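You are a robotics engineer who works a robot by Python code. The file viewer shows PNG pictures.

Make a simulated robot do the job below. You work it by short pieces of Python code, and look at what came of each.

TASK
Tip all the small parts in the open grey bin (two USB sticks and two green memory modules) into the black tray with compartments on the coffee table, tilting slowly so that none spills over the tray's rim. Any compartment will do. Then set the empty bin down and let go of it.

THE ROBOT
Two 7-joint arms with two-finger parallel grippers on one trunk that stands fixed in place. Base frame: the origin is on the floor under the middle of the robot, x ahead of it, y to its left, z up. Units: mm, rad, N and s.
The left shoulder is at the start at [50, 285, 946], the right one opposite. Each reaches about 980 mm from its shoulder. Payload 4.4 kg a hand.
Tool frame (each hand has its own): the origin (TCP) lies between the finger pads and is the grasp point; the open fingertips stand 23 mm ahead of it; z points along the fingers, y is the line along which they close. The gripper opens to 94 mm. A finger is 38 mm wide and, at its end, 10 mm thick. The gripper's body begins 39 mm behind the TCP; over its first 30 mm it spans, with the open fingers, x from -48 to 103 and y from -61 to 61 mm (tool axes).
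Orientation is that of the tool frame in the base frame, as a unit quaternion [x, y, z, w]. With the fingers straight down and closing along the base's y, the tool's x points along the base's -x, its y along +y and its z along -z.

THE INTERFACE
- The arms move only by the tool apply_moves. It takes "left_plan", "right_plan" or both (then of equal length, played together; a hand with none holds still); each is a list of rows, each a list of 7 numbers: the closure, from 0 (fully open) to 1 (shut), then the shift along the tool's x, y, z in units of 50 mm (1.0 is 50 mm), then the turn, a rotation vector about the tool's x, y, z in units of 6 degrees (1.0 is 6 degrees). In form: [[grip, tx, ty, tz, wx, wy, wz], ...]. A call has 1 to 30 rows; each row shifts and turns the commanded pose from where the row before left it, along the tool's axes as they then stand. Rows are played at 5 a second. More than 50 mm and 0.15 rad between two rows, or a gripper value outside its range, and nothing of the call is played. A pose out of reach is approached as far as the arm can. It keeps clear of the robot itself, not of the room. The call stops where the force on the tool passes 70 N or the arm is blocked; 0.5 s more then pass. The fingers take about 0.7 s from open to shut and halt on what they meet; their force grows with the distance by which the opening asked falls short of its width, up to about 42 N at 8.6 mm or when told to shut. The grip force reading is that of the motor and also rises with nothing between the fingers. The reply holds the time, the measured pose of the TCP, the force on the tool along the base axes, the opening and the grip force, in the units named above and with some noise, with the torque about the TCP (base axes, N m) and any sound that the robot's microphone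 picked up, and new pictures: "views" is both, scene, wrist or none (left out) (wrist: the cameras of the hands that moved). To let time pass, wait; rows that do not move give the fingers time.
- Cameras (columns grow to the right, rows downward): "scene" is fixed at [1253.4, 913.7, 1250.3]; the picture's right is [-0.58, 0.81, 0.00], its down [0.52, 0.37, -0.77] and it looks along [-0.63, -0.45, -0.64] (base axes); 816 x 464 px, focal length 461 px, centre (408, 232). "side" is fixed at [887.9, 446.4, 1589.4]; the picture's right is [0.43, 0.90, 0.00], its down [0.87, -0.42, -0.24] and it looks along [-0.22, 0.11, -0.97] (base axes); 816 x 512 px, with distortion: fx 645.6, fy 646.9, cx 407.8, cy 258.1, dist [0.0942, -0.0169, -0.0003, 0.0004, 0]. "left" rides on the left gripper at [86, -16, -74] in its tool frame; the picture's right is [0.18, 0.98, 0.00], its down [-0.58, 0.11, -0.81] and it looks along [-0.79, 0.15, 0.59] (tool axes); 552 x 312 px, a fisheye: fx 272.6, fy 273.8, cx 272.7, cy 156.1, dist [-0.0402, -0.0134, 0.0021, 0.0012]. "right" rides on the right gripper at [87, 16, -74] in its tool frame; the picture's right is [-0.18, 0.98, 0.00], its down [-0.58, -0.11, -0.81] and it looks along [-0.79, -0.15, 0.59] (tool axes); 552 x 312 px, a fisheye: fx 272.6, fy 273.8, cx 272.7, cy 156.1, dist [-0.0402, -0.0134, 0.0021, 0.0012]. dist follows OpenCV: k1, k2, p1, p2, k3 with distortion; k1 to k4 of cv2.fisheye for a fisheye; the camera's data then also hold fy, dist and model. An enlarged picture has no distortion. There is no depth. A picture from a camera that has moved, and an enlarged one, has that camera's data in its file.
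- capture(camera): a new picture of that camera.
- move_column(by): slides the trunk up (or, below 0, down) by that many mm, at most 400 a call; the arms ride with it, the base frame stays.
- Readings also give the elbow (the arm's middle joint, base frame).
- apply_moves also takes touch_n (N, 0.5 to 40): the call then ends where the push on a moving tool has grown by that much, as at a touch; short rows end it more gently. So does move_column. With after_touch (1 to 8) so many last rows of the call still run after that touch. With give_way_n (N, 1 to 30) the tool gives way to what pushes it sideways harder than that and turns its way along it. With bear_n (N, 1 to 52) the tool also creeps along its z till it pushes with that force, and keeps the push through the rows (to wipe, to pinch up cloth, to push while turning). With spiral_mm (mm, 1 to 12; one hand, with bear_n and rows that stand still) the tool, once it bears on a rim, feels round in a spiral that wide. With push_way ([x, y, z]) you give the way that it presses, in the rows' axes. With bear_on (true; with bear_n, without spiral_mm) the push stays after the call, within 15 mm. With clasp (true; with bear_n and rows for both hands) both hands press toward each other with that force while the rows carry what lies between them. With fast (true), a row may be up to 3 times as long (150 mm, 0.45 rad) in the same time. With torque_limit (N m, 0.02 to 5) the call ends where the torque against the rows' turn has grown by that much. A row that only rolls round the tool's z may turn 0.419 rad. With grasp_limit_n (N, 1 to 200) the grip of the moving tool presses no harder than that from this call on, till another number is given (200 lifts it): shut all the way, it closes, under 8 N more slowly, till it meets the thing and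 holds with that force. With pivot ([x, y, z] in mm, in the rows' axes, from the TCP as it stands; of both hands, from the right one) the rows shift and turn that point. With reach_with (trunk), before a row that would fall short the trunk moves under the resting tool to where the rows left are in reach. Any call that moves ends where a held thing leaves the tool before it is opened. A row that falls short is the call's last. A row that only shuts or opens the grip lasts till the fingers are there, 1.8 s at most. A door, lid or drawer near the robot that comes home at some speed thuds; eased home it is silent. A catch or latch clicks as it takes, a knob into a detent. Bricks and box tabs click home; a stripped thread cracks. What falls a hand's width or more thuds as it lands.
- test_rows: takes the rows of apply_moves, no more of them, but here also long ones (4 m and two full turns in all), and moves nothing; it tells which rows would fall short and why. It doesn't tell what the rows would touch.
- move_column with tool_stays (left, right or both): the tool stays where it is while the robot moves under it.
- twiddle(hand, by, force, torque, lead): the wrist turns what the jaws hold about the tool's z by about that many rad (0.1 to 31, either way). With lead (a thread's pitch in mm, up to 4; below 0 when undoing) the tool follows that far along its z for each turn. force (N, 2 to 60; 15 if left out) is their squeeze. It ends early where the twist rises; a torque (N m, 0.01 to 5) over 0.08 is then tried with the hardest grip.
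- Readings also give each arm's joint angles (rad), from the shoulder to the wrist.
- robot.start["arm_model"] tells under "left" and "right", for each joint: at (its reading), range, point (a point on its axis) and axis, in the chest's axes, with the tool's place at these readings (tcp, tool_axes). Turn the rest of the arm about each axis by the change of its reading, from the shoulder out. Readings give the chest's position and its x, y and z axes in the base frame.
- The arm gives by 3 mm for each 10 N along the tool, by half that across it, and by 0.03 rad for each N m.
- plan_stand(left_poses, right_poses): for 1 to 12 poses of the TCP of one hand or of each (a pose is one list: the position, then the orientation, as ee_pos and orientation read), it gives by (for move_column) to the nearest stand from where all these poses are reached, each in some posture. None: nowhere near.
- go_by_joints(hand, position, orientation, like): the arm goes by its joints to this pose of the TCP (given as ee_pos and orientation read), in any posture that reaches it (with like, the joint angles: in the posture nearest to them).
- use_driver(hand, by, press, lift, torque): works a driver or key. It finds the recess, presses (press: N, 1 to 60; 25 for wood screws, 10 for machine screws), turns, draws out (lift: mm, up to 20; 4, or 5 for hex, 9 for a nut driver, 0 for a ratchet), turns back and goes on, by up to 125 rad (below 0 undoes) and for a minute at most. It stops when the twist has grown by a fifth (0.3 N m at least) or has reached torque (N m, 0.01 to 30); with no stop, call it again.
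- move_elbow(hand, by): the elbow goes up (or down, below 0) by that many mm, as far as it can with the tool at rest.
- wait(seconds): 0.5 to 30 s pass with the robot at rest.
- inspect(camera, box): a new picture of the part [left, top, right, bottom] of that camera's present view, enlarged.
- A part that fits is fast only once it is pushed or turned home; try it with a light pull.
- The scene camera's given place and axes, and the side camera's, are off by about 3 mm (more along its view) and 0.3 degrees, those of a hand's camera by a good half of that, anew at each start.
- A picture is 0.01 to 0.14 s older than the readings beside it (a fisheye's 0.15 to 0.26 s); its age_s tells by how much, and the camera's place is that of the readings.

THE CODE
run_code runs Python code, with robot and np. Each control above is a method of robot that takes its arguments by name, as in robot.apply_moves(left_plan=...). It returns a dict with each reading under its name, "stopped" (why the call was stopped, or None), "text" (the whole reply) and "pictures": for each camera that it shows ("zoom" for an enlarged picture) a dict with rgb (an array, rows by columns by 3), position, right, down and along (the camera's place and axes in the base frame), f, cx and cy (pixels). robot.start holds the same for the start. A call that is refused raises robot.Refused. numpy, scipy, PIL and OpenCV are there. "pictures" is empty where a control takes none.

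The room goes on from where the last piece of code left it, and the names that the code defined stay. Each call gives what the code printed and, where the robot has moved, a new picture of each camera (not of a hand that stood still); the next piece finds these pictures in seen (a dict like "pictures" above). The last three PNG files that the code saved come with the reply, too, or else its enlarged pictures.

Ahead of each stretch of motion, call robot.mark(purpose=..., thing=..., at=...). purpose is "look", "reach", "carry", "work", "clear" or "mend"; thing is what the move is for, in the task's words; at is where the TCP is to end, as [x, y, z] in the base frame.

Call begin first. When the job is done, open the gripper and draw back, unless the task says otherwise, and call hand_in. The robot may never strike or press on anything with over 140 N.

Request:
begin()

```text
The code runs in /workdir/runs/start0.
time_s: 0.0
left_ee_pos: [362.6, 427.6, 931.2]
left_orientation: [0.0, 1.0, 0.0, 0.0]
left_contact_force: [0.6, -0.3, -0.8]
left_moment: [-0.01, 0.02, 0.0]
left_gripper_width: 94.1
left_finger_force: 0.0
left_joint angles: [0.983, 1.405, -0.476, 2.297, 1.857, -2.011, 0.906]
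left_elbow: [126.6, 697.5, 917.9]
right_ee_pos: [582.7, 93.2, 864.6]
right_orientation: [0.0, 1.0, 0.0, 0.001]
right_contact_force: [-0.9, 0.9, 0.3]
right_moment: [-0.01, 0.03, -0.01]
right_gripper_width: 94.0
right_finger_force: 0.2
right_joint angles: [1.63, 0.052, -1.452, 1.379, -1.536, 1.702, -1.808]
right_elbow: [471.3, -289.7, 974.7]
trunk travel left (down, up): [-25.0, 538.0]
chest position: [-0.4, -0.0, 947.0]
chest axes: [[1.0, 0.0, 0.0], [0.0, 1.0, 0.0], [0.0, 0.0, 1.0]]
at 0 s; pictures: scene, right, left, side
```

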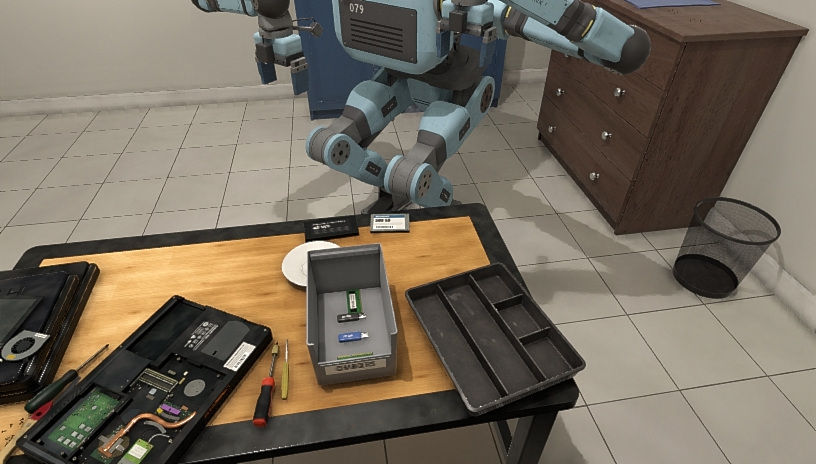

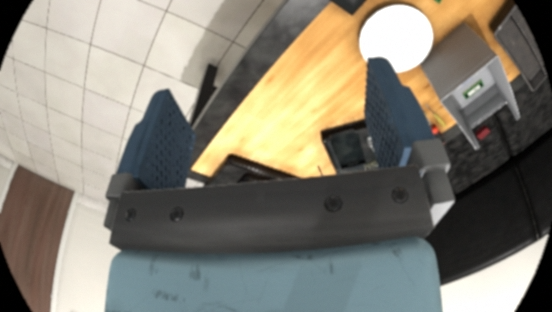

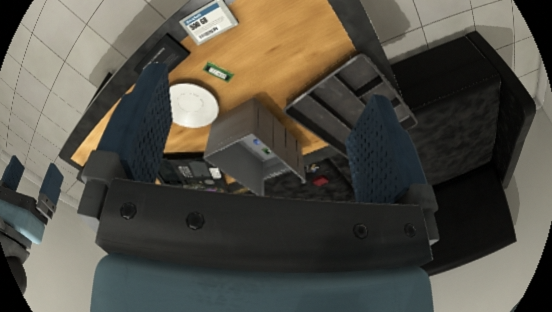

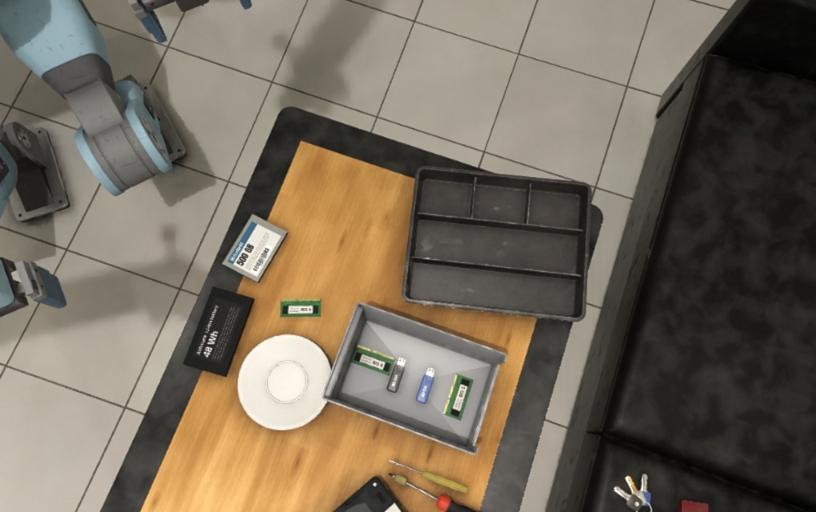

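```python
print(robot.start.keys())
print(robot.start['arm_model'])
for k,v in robot.start['pictures'].items():
    print(k,{a:b for a,b in v.items() if a!='rgb'})
z1=robot.inspect(camera='scene',box=[270,220,440,400])
z2=robot.inspect(camera='side',box=[310,280,530,470])
z3=robot.inspect(camera='scene',box=[390,240,610,430])
for z in (z1,z2,z3):
    print({a:b for a,b in z['pictures']['zoom'].items() if a!='rgb'}, z['pictures']['zoom']['rgb'].shape)
```

```text
dict_keys(['stopped', 'text', 'time_s', 'left_ee_pos', 'left_orientation', 'left_contact_force', 'left_moment', 'left_gripper_width', 'left_finger_force', 'left_joint angles', 'left_elbow', 'right_ee_pos', 'right_orientation', 'right_contact_force', 'right_moment', 'right_gripper_width', 'right_finger_force', 'right_joint angles', 'right_elbow', 'trunk travel left (down, up)', 'chest position', 'chest axes', 'pictures', 'arm_model'])
{'left': {'at': [0.98297, 1.40551, -0.47717, 2.29773, 1.85755, -2.0101, 0.90548], 'range': [[-1.15192, 2.96706], [-0.40143, 2.56563], [-2.56563, 2.56563], [0.03491, 2.51327], [-2.86234, 2.86234], [-2.00713, 2.00713], [-3.00197, 3.00197]], 'point': [[50.0, 209.4, 0.0], [50.0, 285.0, 0.0], [67.3, 409.3, -11.5], [124.9, 697.8, -28.6], [210.0, 620.4, 31.0], [362.0, 426.7, 146.7], [362.0, 426.7, 91.7]], 'axis': [[0.0, -1.0, 0.0], [0.5545, 0.0, 0.8322], [-0.137, -0.9864, 0.0913], [0.4744, -0.1462, -0.8681], [-0.5587, 0.712, -0.4253], [-0.7866, -0.6174, -0.0001], [-0.0001, -0.0001, 1.0]], 'slides': [False, False, False, False, False, False, False], 'tcp': [362.0, 426.7, -15.3], 'tool_axes': [[-1.0, -0.0001, -0.0001], [-0.0001, 1.0, 0.0001], [0.0001, 0.0001, -1.0]]}, 'right': {'at': [1.63066, 0.05184, -1.45229, 1.37881, -1.53519, 1.70152, -1.80799], 'range': [[-1.15192, 2.96706], [-0.40143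, 2.56563], [-2.56563, 2.56563], [0.03491, 2.51327], [-2.86234, 2.86234], [-2.00713, 2.00713], [-3.00197, 3.00197]], 'point': [[50.0, -209.4, 0.0], [50.0, -285.0, 0.0], [175.6, -291.5, 7.5], [469.6, -286.9, 27.5], [518.9, -168.4, 44.9], [582.4, 93.7, 80.3], [582.4, 93.7, 25.3]], 'axis': [[0.0, -1.0, 0.0], [0.0598, 0.0, -0.9982], [0.9969, -0.0518, 0.0597], [-0.0655, -0.1181, 0.9908], [0.2336, 0.9636, 0.1303], [-0.9718, 0.2357, -0.0002], [0.0002, -0.0001, -1.0]], 'slides': [False, False, False, False, False, False, False], 'tcp': [582.5, 93.7, -81.7], 'tool_axes': [[-1.0, 0.0007, -0.0002], [0.0007, 1.0, -0.0001], [0.0002, -0.0001, -1.0]]}}
scene {'position': array([1253.4,  913.7, 1250.3]), 'right': array([-0.5823,  0.813 ,  0.    ]), 'down': array([ 0.5171,  0.3704, -0.7716]), 'along': array([-0.6273, -0.4493, -0.6361]), 'f': 461.3, 'cx': 408.0, 'cy': 232.0, 'age_s': 0.041}
right {'position': array([496.3, 107.9, 940.6]), 'right': array([0.1836, 0.983 , 0.    ]), 'down': array([ 0.5813, -0.1086,  0.8064]), 'along': array([ 0.7927, -0.1481, -0.5914]), 'f': 272.6, 'cx': 272.7, 'cy': 156.1, 'fy': 273.8, 'dist': array([-0.0402, -0.0134,  0.0021,  0.0012]), 'model': 'fisheye', 'age_s': 0.221}
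left {'position': array([ 275.6,  411.6, 1006.2]), 'right': array([-1.843e-01,  9.829e-01,  3.000e-04]), 'down': array([0.581 , 0.1087, 0.8066]), 'along': array([ 0.7928,  0.149 , -0.5911]), 'f': 272.6, 'cx': 272.7, 'cy': 156.1, 'fy': 273.8, 'dist': array([-0.0402, -0.0134,  0.0021,  0.0012]), 'model': 'fisheye', 'age_s': 0.217}
side {'position': array([ 887.9,  446.4, 1589.4]), 'right': array([0.432 , 0.9019, 0.    ]), 'down': array([ 0.8746, -0.4189, -0.2439]), 'along': array([-0.22  ,  0.1054, -0.9698]), 'f': 645.6, 'cx': 407.8, 'cy': 258.1, 'fy': 646.9, 'dist': array([ 0.0942, -0.0169, -0.0003,  0.0004,  0.    ]), 'model': 'radial', 'age_s': 0.042}
{'position': array([1253.4,  913.7, 1250.3]), 'right': array([-0.5823,  0.813 ,  0.    ]), 'down': array([ 0.5171,  0.3704, -0.7716]), 'along': array([-0.6273, -0.4493, -0.6361]), 'f': 1189.0, 'cx': 544.6, 'cy': 30.9, 'age_s': 0.041} (464, 816, 3)
{'position': array([ 887.9,  446.4, 1589.4]), 'right': array([0.432 , 0.9019, 0.    ]), 'down': array([ 0.8746, -0.4189, -0.2439]), 'along': array([-0.22  ,  0.1054, -0.9698]), 'f': 1754.0, 'cx': 375.1, 'cy': -59.3, 'age_s': 0.042} (510, 816, 3)
{'position': array([1253.4,  913.7, 1250.3]), 'right': array([-0.5823,  0.813 ,  0.    ]), 'down': array([ 0.5171,  0.3704, -0.7716]), 'along': array([-0.6273, -0.4493, -0.6361]), 'f': 1126.5, 'cx': 183.3, 'cy': -19.5, 'age_s': 0.041} (464, 816, 3)
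at 0 s; pictures: 002_zoom.png, 003_zoom.png, 004_zoom.png
```

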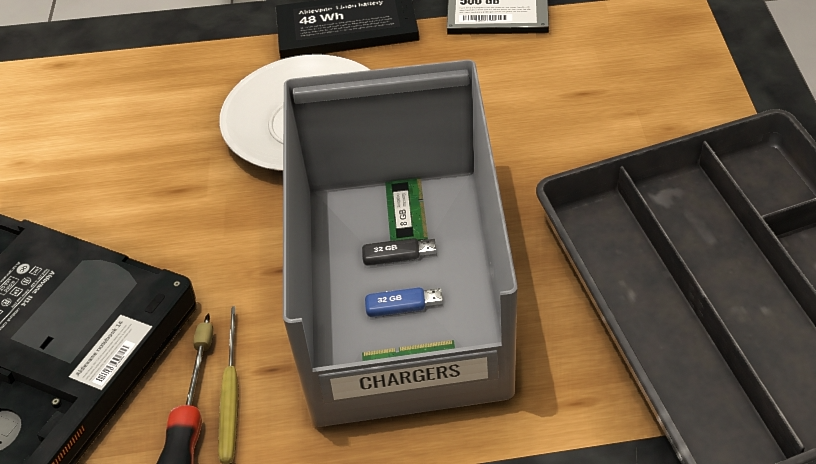

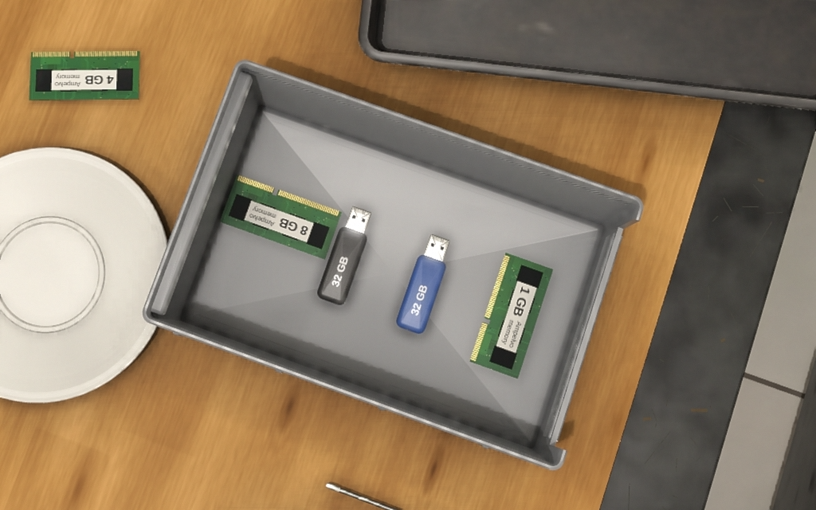

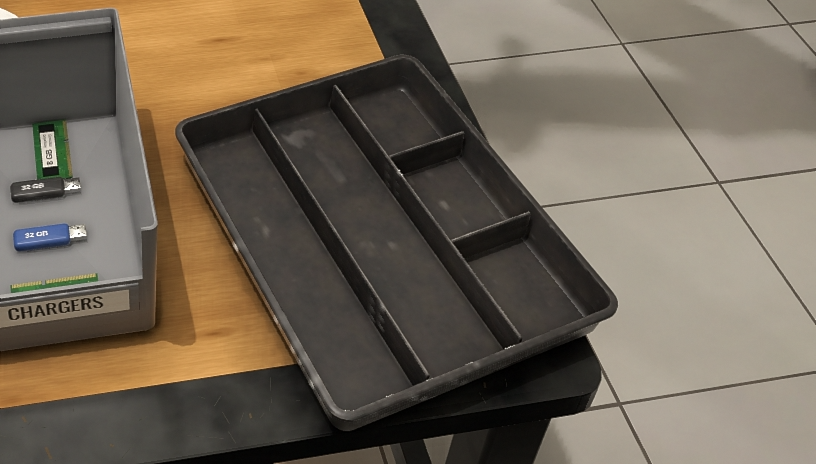

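```python
import cv2
from PIL import Image
from scipy.spatial.transform import Rotation as Rot
def ray(p,u,v):
    if p.get('model')=='fisheye':
        K=np.array([[p['f'],0,p['cx']],[0,p['fy'],p['cy']],[0,0,1]])
        x,y=cv2.fisheye.undistortPoints(np.array([[[u,v]]],float),K,np.array(p['dist']))[0,0]
    elif p.get('model')=='radial':
        K=np.array([[p['f'],0,p['cx']],[0,p['fy'],p['cy']],[0,0,1]])
        x,y=cv2.undistortPoints(np.array([[[u,v]]],float),K,np.array(p['dist']))[0,0]
    else:
        x=(u-p['cx'])/p['f'];y=(v-p['cy'])/p.get('fy',p['f'])
    d=p['along']+x*p['right']+y*p['down']
    return np.array(p['position'],float),d/np.linalg.norm(d)
def tri(*obs):
    A=np.zeros((3,3));b=np.zeros(3);R=[]
    for p,u,v in obs:
        o,d=ray(p,u,v);M=np.eye(3)-np.outer(d,d);A+=M;b+=M@o;R.append((o,M))
    X=np.linalg.solve(A,b)
    return X.round(1),[round(float(np.linalg.norm(M@(X-o))),1) for o,M in R]
def onz(p,u,v,z):
    o,d=ray(p,u,v);return (o+d*(z-o[2])/d[2]).round(1)
def proj(p,X):
    X=np.atleast_2d(np.array(X,float))-p['position']
    c=np.stack([X@p['right'],X@p['down'],X@p['along']],1)
    if p.get('model')=='fisheye':
        K=np.array([[p['f'],0,p['cx']],[0,p['fy'],p['cy']],[0,0,1]])
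        return cv2.fisheye.projectPoints(c[None],np.zeros(3),np.zeros(3),K,np.array(p['dist']))[0][0]
    if p.get('model')=='radial':
        K=np.array([[p['f'],0,p['cx']],[0,p['fy'],p['cy']],[0,0,1]])
        return cv2.projectPoints(c,np.zeros(3),np.zeros(3),K,np.array(p['dist']))[0][:,0]
    return np.stack([p['cx']+p['f']*c[:,0]/c[:,2],p['cy']+p.get('fy',p['f'])*c[:,1]/c[:,2]],1)
A=z1['pictures']['zoom'];B=z2['pictures']['zoom'];C=z3['pictures']['zoom']
print('back top -y',tri((A,286,81),(B,146,317)))
print('back top +y',tri((A,474,61),(B,243,62)))
print('front top -y',tri((A,285,320),(B,561,467)))
print('front top +y',tri((A,516,290),(B,641,199)))
print('lip -y',tri((A,314,369),(B,553,441)))
print('lip +y',tri((A,499,347),(B,623,227)))
print('blue usb tip',tri((A,442,296),(B,439,237)))
print('black usb tip',tri((A,437,245),(B,361,208)))
print('floor back +y',tri((A,471,174),(B,263,108)))
z4=robot.inspect(camera='scene',box=[295,320,415,390])
z5=robot.inspect(camera='side',box=[440,335,530,460])
z6=robot.inspect(camera='side',box=[380,150,620,330])
```

```text
back top -y (array([806.7, 348.7, 629.7]), [2.8, 2.8])
back top +y (array([702.9, 453.1, 630. ]), [2.4, 2.4])
front top -y (array([971. , 513.7, 633.8]), [2.8, 2.8])
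front top +y (array([865.5, 616.4, 630.8]), [2.8, 2.8])
lip -y (array([961.6, 520.1, 576.1]), [2.9, 2.9])
lip +y (array([874.6, 609.1, 574.4]), [3.9, 3.9])
blue usb tip (array([829.8, 516.5, 512.7]), [2.7, 2.7])
black usb tip (array([793.5, 481.4, 513.3]), [2.5, 2.5])
floor back +y (array([711.9, 452.5, 508.2]), [3.6, 3.6])
at 0 s; pictures: 005_zoom.png, 006_zoom.png, 007_zoom.png
```

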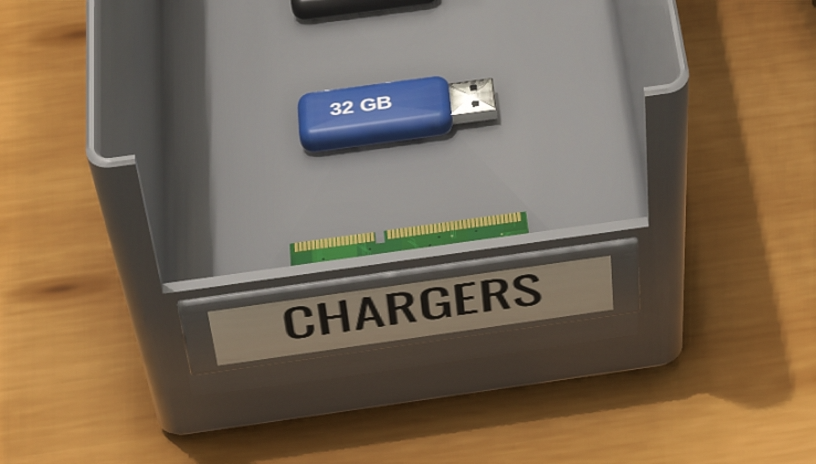

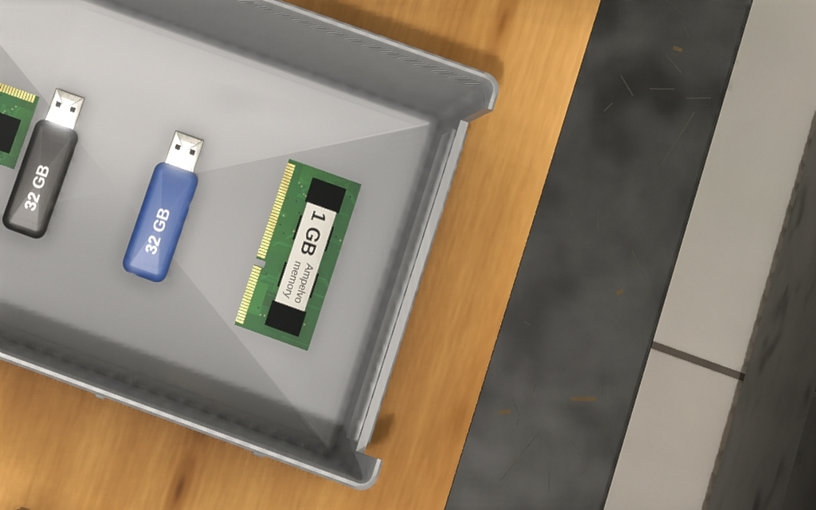

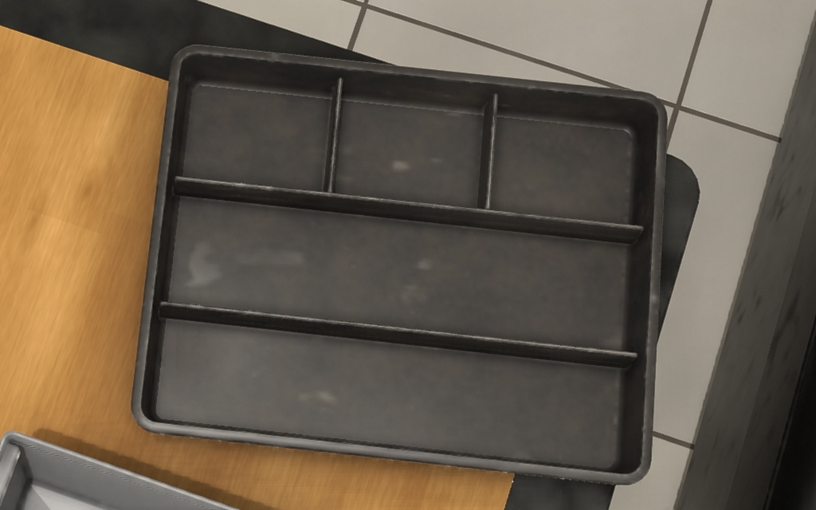

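```python
D=z4['pictures']['zoom'];E=z5['pictures']['zoom'];F=z6['pictures']['zoom']
print('tray corners')
print(tri((C,179,127),(F,138,424)))
print(tri((C,412,56),(F,178,50)))
print(tri((C,616,309),(F,660,99)))
print(tri((C,341,427),(F,643,477)))
print('dividers')
print(tri((C,257,110),(F,161,304)))
print(tri((C,335,86),(F,176,179)))
print(tri((C,428,377),(F,636,354)))
print(tri((C,522,341),(F,643,227)))
print(tri((C,464,132),(F,341,78)))
print(tri((C,529,212),(F,497,94)))
print('floor', tri((C,583,313),(F,631,129)))
S=robot.start['pictures']
print('wood corner',tri((S['scene'],469,216.5),(S['side'],301,141.5)))
print('lip',tri((D,163,290),(E,361,448)),tri((D,648,224),(E,465,122)))
print('fr',tri((D,135,160),(E,378,459)),tri((D,645,92),(E,491,109)))
print('usb',tri((D,493,79),(E,176,131)))
print('ram',tri((D,290,244),(E,236,324)),tri((D,526,212),(E,290,160)))
z7=robot.inspect(camera='left',box=[180,70,340,210])
z8=robot.inspect(camera='right',box=[400,10,540,160])
z9=robot.inspect(camera='side',box=[310,290,410,420])
```

```text
tray corners
(array([711.7, 523.4, 537.2]), [1.8, 1.8])
(array([512.2, 645.4, 535.3]), [2.3, 2.3])
(array([669.5, 893. , 537.3]), [4.7, 4.7])
(array([866.8, 772.5, 533.3]), [3.8, 3.8])
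dividers
(array([652.7, 566.2, 534.7]), [2.7, 2.7])
(array([587.1, 607.5, 535.3]), [3.1, 3.1])
(array([801. , 803.9, 536.4]), [3.2, 3.2])
(array([734.7, 846. , 535.1]), [3.3, 3.3])
(array([572.8, 725.9, 537.1]), [3.2, 3.2])
(array([623.9, 805.5, 539.2]), [3.7, 3.7])
floor (array([675.9, 873.5, 523.1]), [4.6, 4.6])
wood corner (array([365.1, 481.4, 502.4]), [3.7, 3.7])
lip (array([962.5, 519.7, 575.1]), [3.0, 3.0]) (array([873.8, 608.7, 574.9]), [2.5, 2.5])
fr (array([963.7, 519.7, 630.4]), [2.2, 2.2]) (array([874.6, 610. , 631.7]), [2.5, 2.5])
usb (array([826.4, 512.9, 515.7]), [2.6, 2.6])
ram (array([903.8, 501.5, 512.6]), [2.6, 2.6]) (array([856. , 549.2, 512.3]), [2.4, 2.4])
at 0 s; pictures: 008_zoom.png, 009_zoom.png, 010_zoom.png
```

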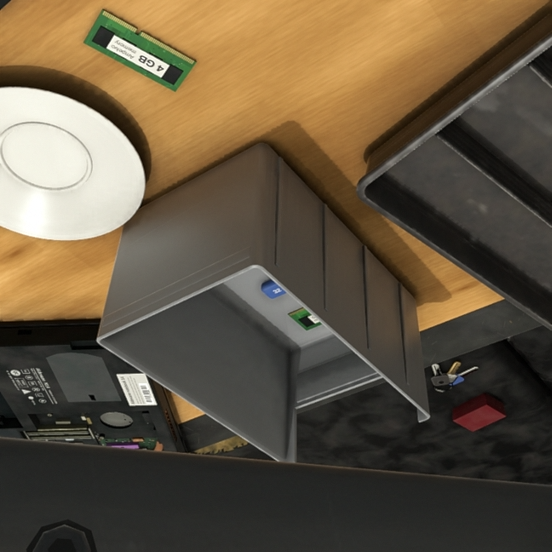

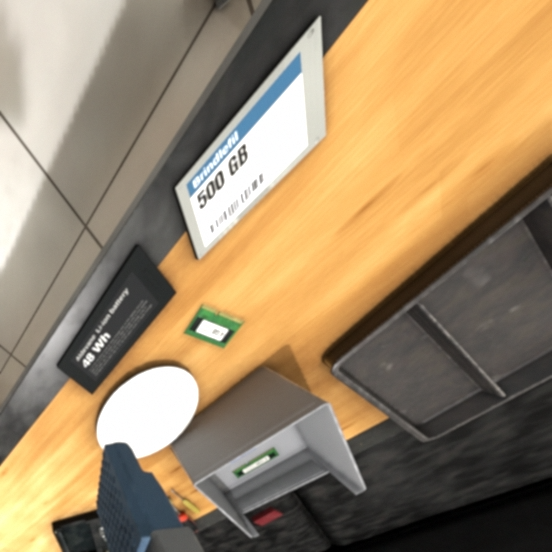

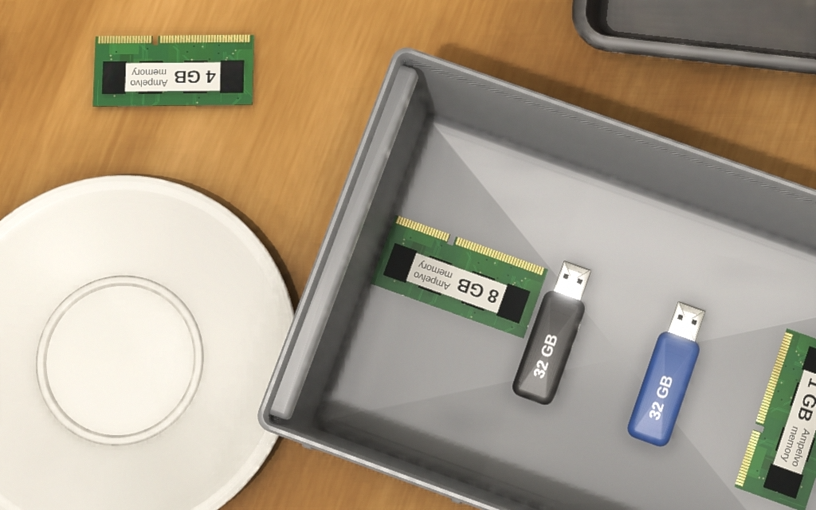

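```python
G=z7['pictures']['zoom'];H=z8['pictures']['zoom'];I=z9['pictures']['zoom']
from scipy.optimize import least_squares
camof={id(A):'scene',id(C):'scene',id(D):'scene',id(B):'side',id(E):'side',id(F):'side',id(I):'side',id(G):'left',id(H):'right',id(S['scene']):'scene',id(S['side']):'side'}
pts={
'bb-':[(A,286,81),(B,146,317),(G,98,339)],
'bb+':[(A,474,61),(B,243,62),(G,257,265),(H,328,403)],
'ff-':[(A,285,320),(B,561,467)],
'ff+':[(A,516,290),(B,641,199),(G,429,418),(H,365,490)],
'lip-':[(D,163,290),(E,364,449)],
'lip+':[(D,648,224),(E,467,123)],
'fr-':[(D,135,160),(E,378,459)],
'fr+':[(D,645,92),(E,491,109)],
'ram1':[(D,290,244),(E,236,324)],
'ram2':[(D,526,212),(E,290,160)],
'r4a':[(I,96,36),(G,104,10)],
'r4b':[(I,253,35),(G,199,59)],
'r4c':[(I,253,104),(G,177,91)],
'r4d':[(I,94,106),(G,84,40)],
't1':[(C,179,127),(F,138,424),(G,361,186),(H,330,368)],
't2':[(C,412,56),(F,178,50)],
't3':[(C,616,309),(F,660,99)],
't4':[(C,341,427),(F,643,477)],
'd1':[(C,257,110),(F,161,304)],
'd2':[(C,335,86),(F,176,179)],
'd3':[(C,428,377),(F,636,354)],
'd4':[(C,522,341),(F,643,227)],
'd5':[(C,464,132),(F,341,78)],
'd6':[(C,529,212),(F,497,94)],
'wood':[(S['scene'],469,216.5),(S['side'],301,141.5)],
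}
def BA(pts,camof,skip=()):
    cams=['scene','side','left','right'];names=list(pts)
    X0=np.concatenate([np.zeros(24)]+[tri(*pts[n])[0] for n in names])
    def res(x):
        r=[]
        for i,c in enumerate(cams):
            s=1 if i<2 else .55
            r+=list(x[6*i:6*i+3]/(3*s))+list(x[6*i+3:6*i+6]/(0.25*s))
        for j,n in enumerate(names):
            X=x[24+3*j:27+3*j]
            for p,u,v in pts[n]:
                c=camof[id(p)]
                if c in skip: continue
                i=cams.index(c);o,d=ray(p,u,v)
                o=o+x[6*i:6*i+3];d=Rot.from_rotvec(np.radians(x[6*i+3:6*i+6])).apply(d)
                e=X-o;r+=list((e-d*(e@d))/0.8)
        return np.array(r)
    s=least_squares(res,X0,loss='soft_l1')
    return {n:s.x[24+3*j:27+3*j].round(1) for j,n in enumerate(names)},s.x[:24].reshape(4,6).round(2),s
P,ce,s=BA(pts,camof)
print(ce,np.abs(s.fun[24:]).max(),s.fun[24:].std())
for n in P:print(n,P[n])
# saucer and table
for uv in [(287,335),(287,430),(238,382),(330,370)]:print('saucer',onz(S['side'],*uv,520))
for uv in [(283,106),(603,208),(530,510),(105,510),(450,158)]:print('table',onz(S['side'],*uv,505))
for uv in [(658,112),(738,0),(560,510)]:print('sofa',onz(S['side'],*uv,450),onz(S['side'],*uv,100))
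```

```text
[[-0.15 -1.42  2.92  0.04  0.05  0.  ]
 [ 0.86 -0.58 -0.36 -0.21 -0.11 -0.11]
 [-0.56  0.26 -1.67 -0.06  0.1   0.09]
 [ 0.33  0.32  0.71  0.06  0.   -0.01]] 2.55697206300578 0.42811120469762953
bb- [807.9 346.5 632.8]
bb+ [704.3 450.6 633. ]
ff- [971.7 510.7 635.8]
ff+ [867.  613.5 634.5]
lip- [963.9 517.4 578.3]
lip+ [875.5 606.2 578.2]
fr- [964.5 516.7 632.4]
fr+ [875.7 607.1 634.2]
ram1 [904.7 498.5 514.6]
ram2 [857.1 546.2 514.6]
r4a [618.2 335.4 512. ]
r4b [646.3 396.6 508.8]
r4c [674.  384.1 510.7]
r4d [645.  322.2 509.4]
t1 [712.9 520.8 538.8]
t2 [515.5 642.9 539.7]
t3 [672.1 889.6 540.8]
t4 [868.1 769.3 535.6]
d1 [654.8 563.8 538.2]
d2 [589.6 605.1 539.2]
d3 [802.8 800.7 539.2]
d4 [736.9 842.7 538.4]
d5 [575.8 723.1 541.1]
d6 [626.6 802.4 543.1]
wood [368.8 479.7 507. ]
saucer [677.  326.2 520. ]
saucer [815.7 268.4 520. ]
saucer [712.6 226.3 520. ]
saucer [759.9 367.1 520. ]
table [286.  482.2 505. ]
table [708.1 911.3 505. ]
table [1087.3  561.4  505. ]
table [800. -27. 505.]
table [507.7 712.6 505. ]
sofa [ 577.4 1120.2  450. ] [ 482.  1327.2  100. ]
sofa [ 440.8 1373.2  450. ] [ 303.5 1657.9  100. ]
sofa [1117.9  611.4  450. ] [1188.5  662.1  100. ]
at 0 s; pictures: none, as the robot has not moved
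```

```python
u=(P['ff+']-P['bb+']+P['ff-']-P['bb-']);u[2]=0;u/=np.linalg.norm(u);v=np.array([-u[1],u[0],0]);up=np.array([0,0,1.])
yaw0=np.degrees(np.arctan2(u[1],u[0]));print('bin yaw',yaw0)
cen=(P['ff+']+P['bb+']+P['ff-']+P['bb-'])/4;print(cen)
def cray(p,uu,vv,c):
    i=['scene','side','left','right'].index(c);o,d=ray(p,uu,vv)
    return o+ce[i,:3],Rot.from_rotvec(np.radians(ce[i,3:])).apply(d)
def cz(p,uu,vv,c,z):
    o,d=cray(p,uu,vv,c);return o+d*(z-o[2])/d[2]
def inbin(X):
    d=X-cen;return np.array([d@u,d@v,X[2]]).round(1)
for n in ['bb-','bb+','ff-','ff+','lip-','lip+']:print(n,inbin(P[n]))
print('rim+',[inbin(cz(B,a,b,'side',633.5)) for a,b in [(300,82),(450,133),(600,185)]])
print('back',[inbin(cz(I,a,b,'side',633.5)) for a,b in [(380,95),(290,335),(408,110),(320,335)]])
for a,b in [(276,215),(325,245),(367,297),(404,330)]:
    o,d=cray(G,a,b,'left');t=((cen+v*74-o)@v)/(d@v);print('rib',inbin(o+t*d))
tc=(P['t1']+P['t2']+P['t3']+P['t4'])/4
tl=P['d3']-P['d1']+P['d4']-P['d2'];tl[2]=0;tl/=np.linalg.norm(tl);ts=np.array([-tl[1],tl[0],0])
print('tray',tc,np.degrees(np.arctan2(ts[1],ts[0])))
for n in ['t1','t2','t3','t4','d1','d2','d3','d4']:print(n,round((P[n]-tc)@ts,1),round((P[n]-tc)@tl,1))
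M=robot.start['arm_model']['left']
def fk(q,chest=np.array([0,0,947.])):
    R=np.eye(3);t=np.zeros(3);pp=[]
    for i in range(7):
        p=np.array(M['point'][i]);a=np.array(M['axis'][i]);a=a/np.linalg.norm(a)
        pp.append(R@p+t+chest)
        Ri=Rot.from_rotvec(a*(q[i]-M['at'][i])).as_matrix()
        t=R@(p-Ri@p)+t;R=R@Ri
    return R@np.array(M['tcp'])+t+chest,R@np.array(M['tool_axes']).T,pp
lo,hi=np.array(M['range']).T
def ik(p,R,q0):
    def r(q):
        a,b,_=fk(q)
        m=np.minimum(q-lo,hi-q)
        return np.concatenate([(a-p),200*Rot.from_matrix(b@R.T).as_rotvec(),3*(q-q0),5*np.maximum(0,.3-m)])
    s=least_squares(r,np.clip(q0,lo+1e-3,hi-1e-3),bounds=(lo,hi));return s.x,np.linalg.norm(s.fun[:6])
```

```text
bin yaw 45.05259709004146
[837.725 480.325 634.025]
bb- [-115.8  -73.4  632.8]
bb+ [-115.3   73.4  633. ]
ff- [116.1 -73.4 635.8]
ff+ [114.9  73.4 634.5]
lip- [115.4 -63.1 578.3]
lip+ [115.8  62.2 578.2]
rim+ [array([-81.3,  73.2, 633.5]), array([  5.6,  73.8, 633.5]), array([ 91.5,  73.7, 633.5])]
back [array([-117.6,   54.5,  633.5]), array([-117.8,  -40.1,  633.5]), array([-105.6,   52.7,  633.5]), array([-107.3,  -36.5,  633.5])]
rib [-100.3   74.   576.8]
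rib [-39.4  74.  559.4]
rib [ 20.   74.  570.5]
rib [ 79.  74. 567.]
tray [692.15  705.65  538.725] 148.10437244203473
t1 -115.3 -146.0
t2 116.8 -146.6
t3 114.2 145.6
t4 -115.8 147.0
d1 -43.2 -140.2
d2 33.9 -139.6
d3 -43.7 139.2
d4 34.4 140.0
at 0 s; pictures: none, as the robot has not moved
```

```python
from scipy.spatial.transform import Slerp
ZT=508.5;ZR=541.
def Rbin(yaw,tilt): return Rot.from_euler('z',yaw,degrees=True)*Rot.from_euler('y',tilt,degrees=True)
Rbt=Rot.from_quat([0,1,0,0])
gb=np.array([-60,73,103.])
b0=np.array([cen[0],cen[1],ZT])
def tool(bp,bR): return bp+bR.apply(gb),bR*Rbt
hull=np.array([[sx*117.5,sy*75,z] for sx in(-1,1) for sy in(-1,1) for z in(0,125)],float)
lipb=np.array([116,0,70.])
YP=148.1
def pourpose(th,clear=12,s=None):
    R=Rbin(YP,th)
    if s is None:
        k=np.clip(th/70,0,1);s=50+(-23-50)*(1-(1-k)**2)
    p=tc+ts*s-R.apply(lipb);p[2]=ZR+clear-R.apply(hull)[:,2].min()
    return p,R
def rows(poses,grips,start):
    p,R=start;out=[]
    if np.isscalar(grips):grips=[grips]*len(poses)
    for (p2,R2),g in zip(poses,grips):
        out.append([float(g)]+list(map(float,R.inv().apply(p2-p)/50))+list(map(float,np.degrees((R.inv()*R2).as_rotvec())/6)));p,R=p2,R2
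    return out
def meas(r): return np.array(r['left_ee_pos'],float),Rot.from_quat(r['left_orientation'])
cur=meas(robot.start)
grasp=tool(b0,Rbin(yaw0,0));print(grasp[0])
pre=(grasp[0]+[0,0,85],grasp[1])
def lerp(a,b,ks):
    sl=Slerp([0,1],Rot.concatenate([a[1],b[1]]));return [(a[0]+(b[0]-a[0])*k,sl(k)) for k in ks]
lift=(grasp[0]+[0,0,60],grasp[1])
path=lerp(cur,pre,[.33,.66,1])+[grasp,lift]+lerp(lift,tool(*pourpose(0,28)),[.25,.5,.75,1])+[tool(*pourpose(t)) for t in range(10,151,10)]
q=np.array(robot.start['left_joint angles'])
for p,R in path:
    q,e=ik(p,R.as_matrix(),q);pp=fk(q)[2];print(p.round(),q.round(2),round(e,1),'elb',pp[3].round(),'wr',pp[5].round())
t=robot.test_rows(left_plan=rows(path,0.4,cur));print(t['text'])
```

```text
[743.67139919 489.43105151 611.5       ]
[488. 448. 854.] [ 1.03  1.23 -0.75  2.01  1.54 -1.92  0.96] 0.0 elb [188. 677. 881.] wr [ 488.  448. 1016.]
[614. 468. 776.] [ 1.09  1.02 -0.92  1.62  1.33 -1.8   1.01] 0.0 elb [261. 636. 850.] wr [614. 468. 938.]
[744. 489. 696.] [ 1.17  0.74 -1.01  1.06  1.17 -1.66  1.  ] 0.0 elb [350. 556. 830.] wr [744. 489. 859.]
[744. 489. 612.] [ 1.08  0.7  -1.03  0.97  1.15 -1.53  0.97] 0.0 elb [347. 543. 799.] wr [744. 489. 774.]
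[744. 489. 672.] [ 1.14  0.73 -1.01  1.04  1.17 -1.62  0.99] 0.0 elb [348. 553. 821.] wr [744. 489. 833.]
[748. 511. 672.] [ 1.13  0.73 -0.97  0.98  1.14 -1.63  1.38] 0.0 elb [350. 551. 820.] wr [748. 511. 834.]
[752. 533. 672.] [ 1.14  0.72 -0.93  0.92  1.11 -1.63  1.77] 0.0 elb [352. 548. 820.] wr [752. 533. 834.]
[756. 555. 672.] [ 1.14  0.7  -0.9   0.84  1.07 -1.63  2.15] 0.0 elb [356. 544. 821.] wr [756. 555. 834.]
[761. 577. 672.] [ 1.16  0.68 -0.86  0.76  1.04 -1.62  2.53] 0.0 elb [362. 539. 824.] wr [761. 577. 834.]
[770. 571. 685.] [ 1.11  0.72 -0.78  0.84  1.1  -1.53  2.54] 0.0 elb [348. 551. 816.] wr [746. 586. 845.]
[772. 570. 710.] [ 1.06  0.77 -0.7   0.94  1.18 -1.44  2.55] 0.0 elb [329. 568. 810.] wr [725. 599. 863.]
[768. 572. 731.] [ 0.99  0.82 -0.61  1.04  1.26 -1.34  2.54] 0.0 elb [307. 584. 800.] wr [699. 615. 871.]
[758. 579. 746.] [ 0.9   0.87 -0.51  1.12  1.35 -1.23  2.52] 0.0 elb [280. 599. 787.] wr [670. 634. 870.]
[743. 588. 755.] [ 0.78  0.91 -0.39  1.2   1.47 -1.11  2.46] 0.0 elb [249. 611. 771.] wr [637. 654. 859.]
[722. 601. 758.] [ 0.63  0.92 -0.24  1.26  1.6  -1.01  2.36] 0.0 elb [217. 617. 750.] wr [603. 675. 839.]
[698. 616. 755.] [ 0.47  0.9  -0.06  1.3   1.73 -0.94  2.21] 0.0 elb [187. 613. 722.] wr [569. 697. 810.]
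[671. 633. 746.] [ 0.34  0.82  0.13  1.32  1.87 -0.94  2.04] 0.0 elb [164. 595. 687.] wr [536. 717. 774.]
[645. 649. 730.] [ 0.27  0.73  0.3   1.3   1.99 -0.98  1.86] 0.0 elb [152. 568. 653.] wr [508. 735. 730.]
[620. 665. 732.] [ 0.24  0.65  0.43  1.29  2.11 -1.06  1.73] 0.0 elb [147. 545. 631.] wr [484. 749. 703.]
[596. 680. 727.] [ 0.24  0.57  0.53  1.25  2.21 -1.15  1.63] 0.0 elb [150. 522. 614.] wr [466. 760. 672.]
[574. 693. 718.] [ 0.26  0.51  0.62  1.19  2.32 -1.25  1.54] 0.0 elb [158. 501. 602.] wr [455. 767. 637.]
[556. 705. 703.] [ 0.29  0.46  0.69  1.11  2.42 -1.36  1.47] 0.0 elb [171. 483. 596.] wr [450. 770. 599.]
[541. 714. 684.] [ 0.33  0.42  0.75  1.    2.51 -1.49  1.41] 0.0 elb [188. 470. 596.] wr [452. 769. 560.]
[530. 721. 661.] [ 0.4   0.4   0.82  0.86  2.58 -1.64  1.38] 0.0 elb [211. 461. 601.] wr [461. 764. 521.]
every row is in reach
at 0 s; pictures: scene, side
```

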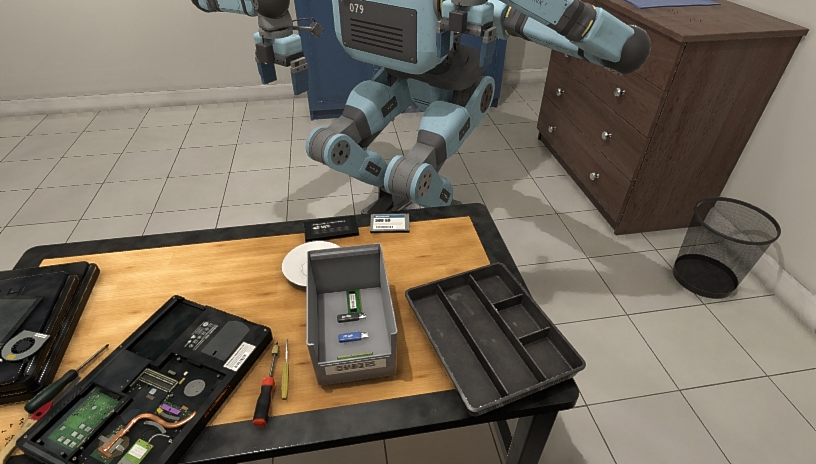

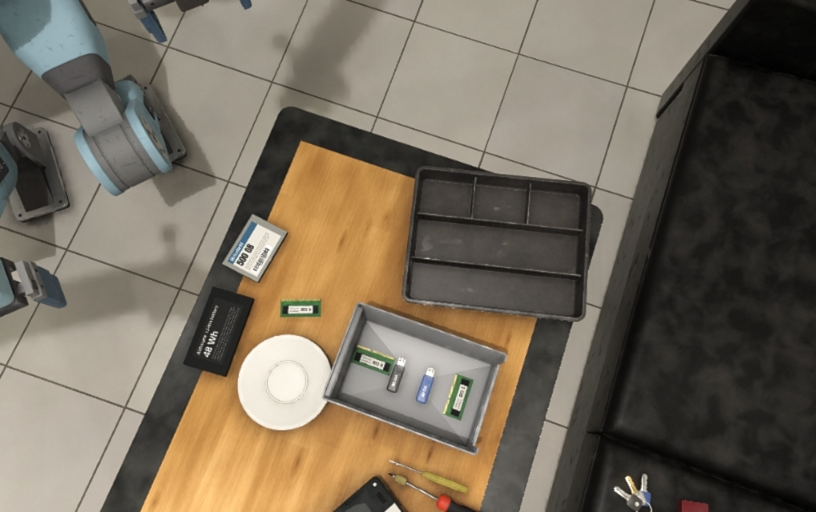

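```python
def ease(n):
    t=np.arange(1,n+1)/n;return t*t*(3-2*t)
def bez(ps,k):
    ps=[np.array(p,float) for p in ps]
    while len(ps)>1: ps=[a+(b-a)*k for a,b in zip(ps,ps[1:])]
    return ps[0]
def chk(r):
    r=np.array(r);print('rows',len(r),'max step',np.linalg.norm(r[:,1:4],axis=1).max()*50,'max turn',np.radians(np.linalg.norm(r[:,4:],axis=1).max()*6))
pre=(grasp[0]+[0,0,70],grasp[1])
ks=ease(17)
ori=lerp(cur,pre,ks)
path=[(bez([cur[0],pre[0]+[-110,-18,130],pre[0]],k),o[1]) for k,o in zip(ks,ori)]
rw=rows(path,0.5*ks,cur);chk(rw)
robot.mark(purpose='reach',thing='open grey bin',at=[float(x) for x in grasp[0]])
r=robot.apply_moves(left_plan=rw,views='both');print(r['text']);cmd=path[-1];print(cmd[0],cmd[1].as_quat())
def overlay(p,bp,bR,name,scale=1):
    im=np.ascontiguousarray(p['rgb']).astype(np.uint8).copy()
    im=cv2.resize(im,None,fx=scale,fy=scale,interpolation=cv2.INTER_CUBIC)
    line=np.array([[116.5,-62.5,70],[116.5,-62.5,125],[116.5,-73.6,125],[-116.5,-73.6,125],[-116.5,73.6,125],[116.5,73.6,125],[116.5,62.5,125],[116.5,62.5,70],[116.5,-62.5,70]])
    for a,b in zip(line,line[1:]):
        X=bp+bR.apply(np.linspace(a,b,max(2,int(np.linalg.norm(a-b)/8))))
        X=X[(X-p['position'])@p['along']>5]
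        if len(X):
            for x,y in proj(p,X):
                if abs(x)<5000 and abs(y)<5000: cv2.circle(im,(int(round(x*scale)),int(round(y*scale))),1,(255,0,0),-1)
    Image.fromarray(im).save(name)
overlay(r['pictures']['left'],b0,Rbin(yaw0,0),'ov.png',2)
```

```text
rows 17 max step 42.14355697279617 max turn 0.06930081324231886
time_s: 3.8
left_ee_pos: [742.9, 487.2, 680.4]
left_orientation: [-0.383, 0.924, 0.002, -0.002]
left_contact_force: [-0.3, 0.3, -0.9]
left_moment: [-0.04, -0.01, 0.0]
left_gripper_width: 47.0
left_finger_force: 0.1
left_joint angles: [1.168, 0.74, -1.049, 1.044, 1.197, -1.628, 1.004]
left_elbow: [347.9, 555.2, 829.4]
right_ee_pos: [582.7, 93.2, 864.6]
right_orientation: [0.0, 1.0, 0.0, 0.001]
right_contact_force: [1.0, 0.2, 0.4]
right_moment: [-0.07, -0.03, 0.04]
right_gripper_width: 94.0
right_finger_force: 0.1
right_joint angles: [1.63, 0.052, -1.452, 1.379, -1.536, 1.7, -1.808]
right_elbow: [471.3, -289.7, 974.7]
left joints allow a turn about the tool's z of: [4.014, -2.094]
trunk travel left (down, up): [-25.0, 538.0]
chest position: [0.3, -0.4, 947.5]
chest axes: [[1.0, 0.0, 0.0], [0.0, 1.0, 0.0], [0.0, 0.0, 1.0]]
[743.67139919 489.43105151 681.5       ] [-0.38310745  0.92370378  0.          0.        ]
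at 4 s; pictures: scene, left, side, ov.png
```

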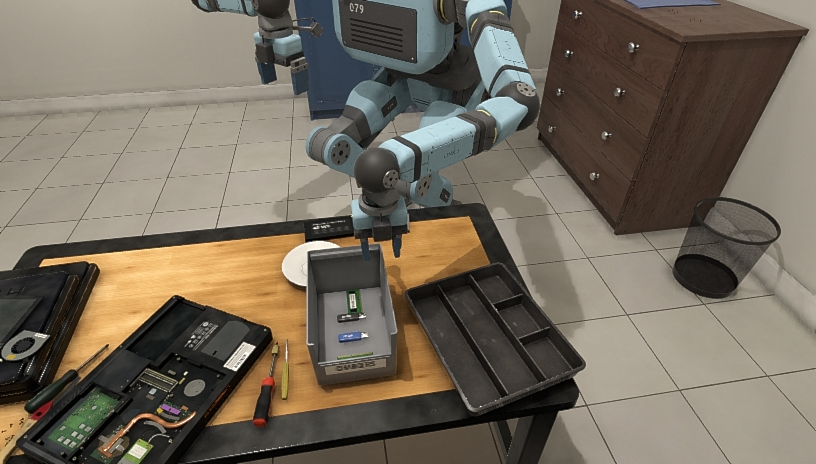

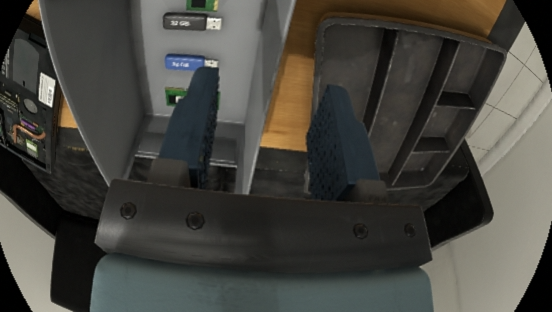

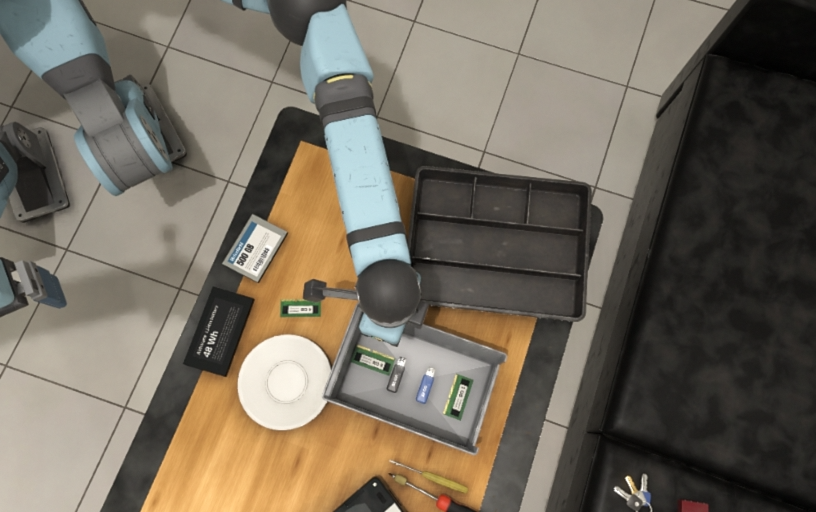

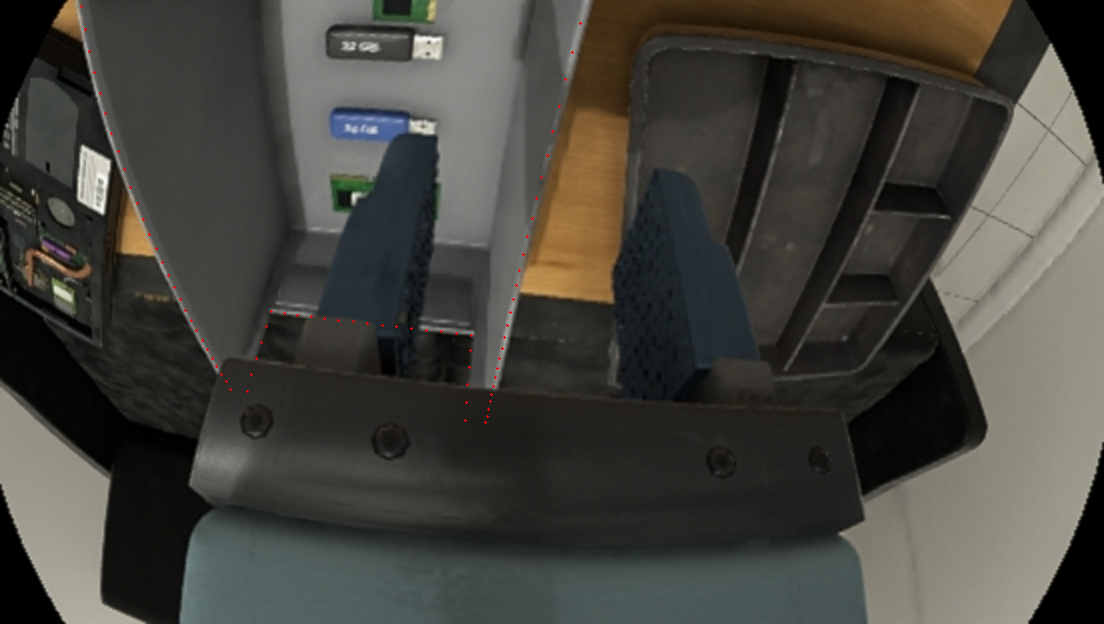

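```python
za=robot.inspect(camera='left',box=[115,95,255,185])
print(za['text'])
print(np.mean([robot.capture(camera='left')['pictures']['left']['position'] for i in range(3)],0), cmd[0]+cmd[1].apply([86,-16,-74]))
Image.fromarray(za['pictures']['zoom']['rgb']).save('a.png')
```

```text
3.28 times; it has an f, cx and cy of its own
[693.1 414.2 756. ] [694.24015545 417.26075192 755.5       ]
at 4 s; pictures: a.png
```

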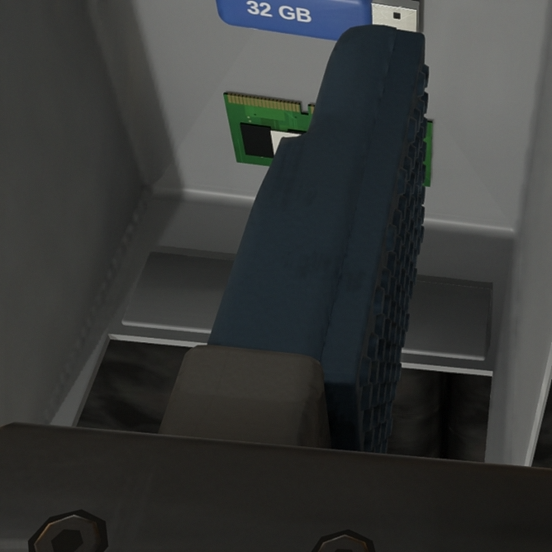

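```python
cur=meas(r)
path=lerp(cur,grasp,ease(6))
rw=rows(path,[.5,.5,.55,.6,.65,.7],cur)+[[.85,0,0,0,0,0,0],[1,0,0,0,0,0,0],[1,0,0,0,0,0,0]];chk(rw)
r=robot.apply_moves(left_plan=rw,views='both');print(r['text'])
overlay(r['pictures']['left'],b0,Rbin(yaw0,0),'ov.png',2)
zz=robot.inspect(camera='scene',box=[270,200,440,400]);overlay(zz['pictures']['zoom'],b0,Rbin(yaw0,0),'ov2.png',1)
```

```text
rows 9 max step 16.596769764361017 max turn 0.0013653607212508582
time_s: 6.3
left_ee_pos: [743.7, 491.2, 613.0]
left_orientation: [-0.385, 0.923, -0.008, 0.003]
left_contact_force: [-0.2, -0.1, 0.6]
left_mean force: [0.35, -0.63, 0.71]
left_moment: [-0.33, -0.34, 0.02]
left_gripper_width: 2.7
left_finger_force: 42.3
left_joint angles: [1.084, 0.709, -1.04, 0.976, 1.171, -1.51, 0.967]
left_elbow: [347.1, 543.4, 799.1]
right_ee_pos: [582.6, 93.2, 864.6]
right_orientation: [0.0, 1.0, 0.0, 0.001]
right_contact_force: [-0.4, -0.2, -0.1]
right_mean force: [0.25, -0.11, 0.08]
right_moment: [-0.01, -0.02, 0.0]
right_gripper_width: 94.0
right_finger_force: 0.1
right_joint angles: [1.63, 0.052, -1.452, 1.379, -1.536, 1.7, -1.808]
right_elbow: [471.3, -289.7, 974.7]
left joints allow a turn about the tool's z of: [4.014, -2.094]
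trunk travel left (down, up): [-25.0, 538.0]
chest position: [0.2, -0.4, 947.5]
chest axes: [[1.0, 0.0, 0.0002], [0.0, 1.0, 0.0], [-0.0002, 0.0, 1.0]]
at 6 s; pictures: scene, left, side, ov.png, ov2.png
```

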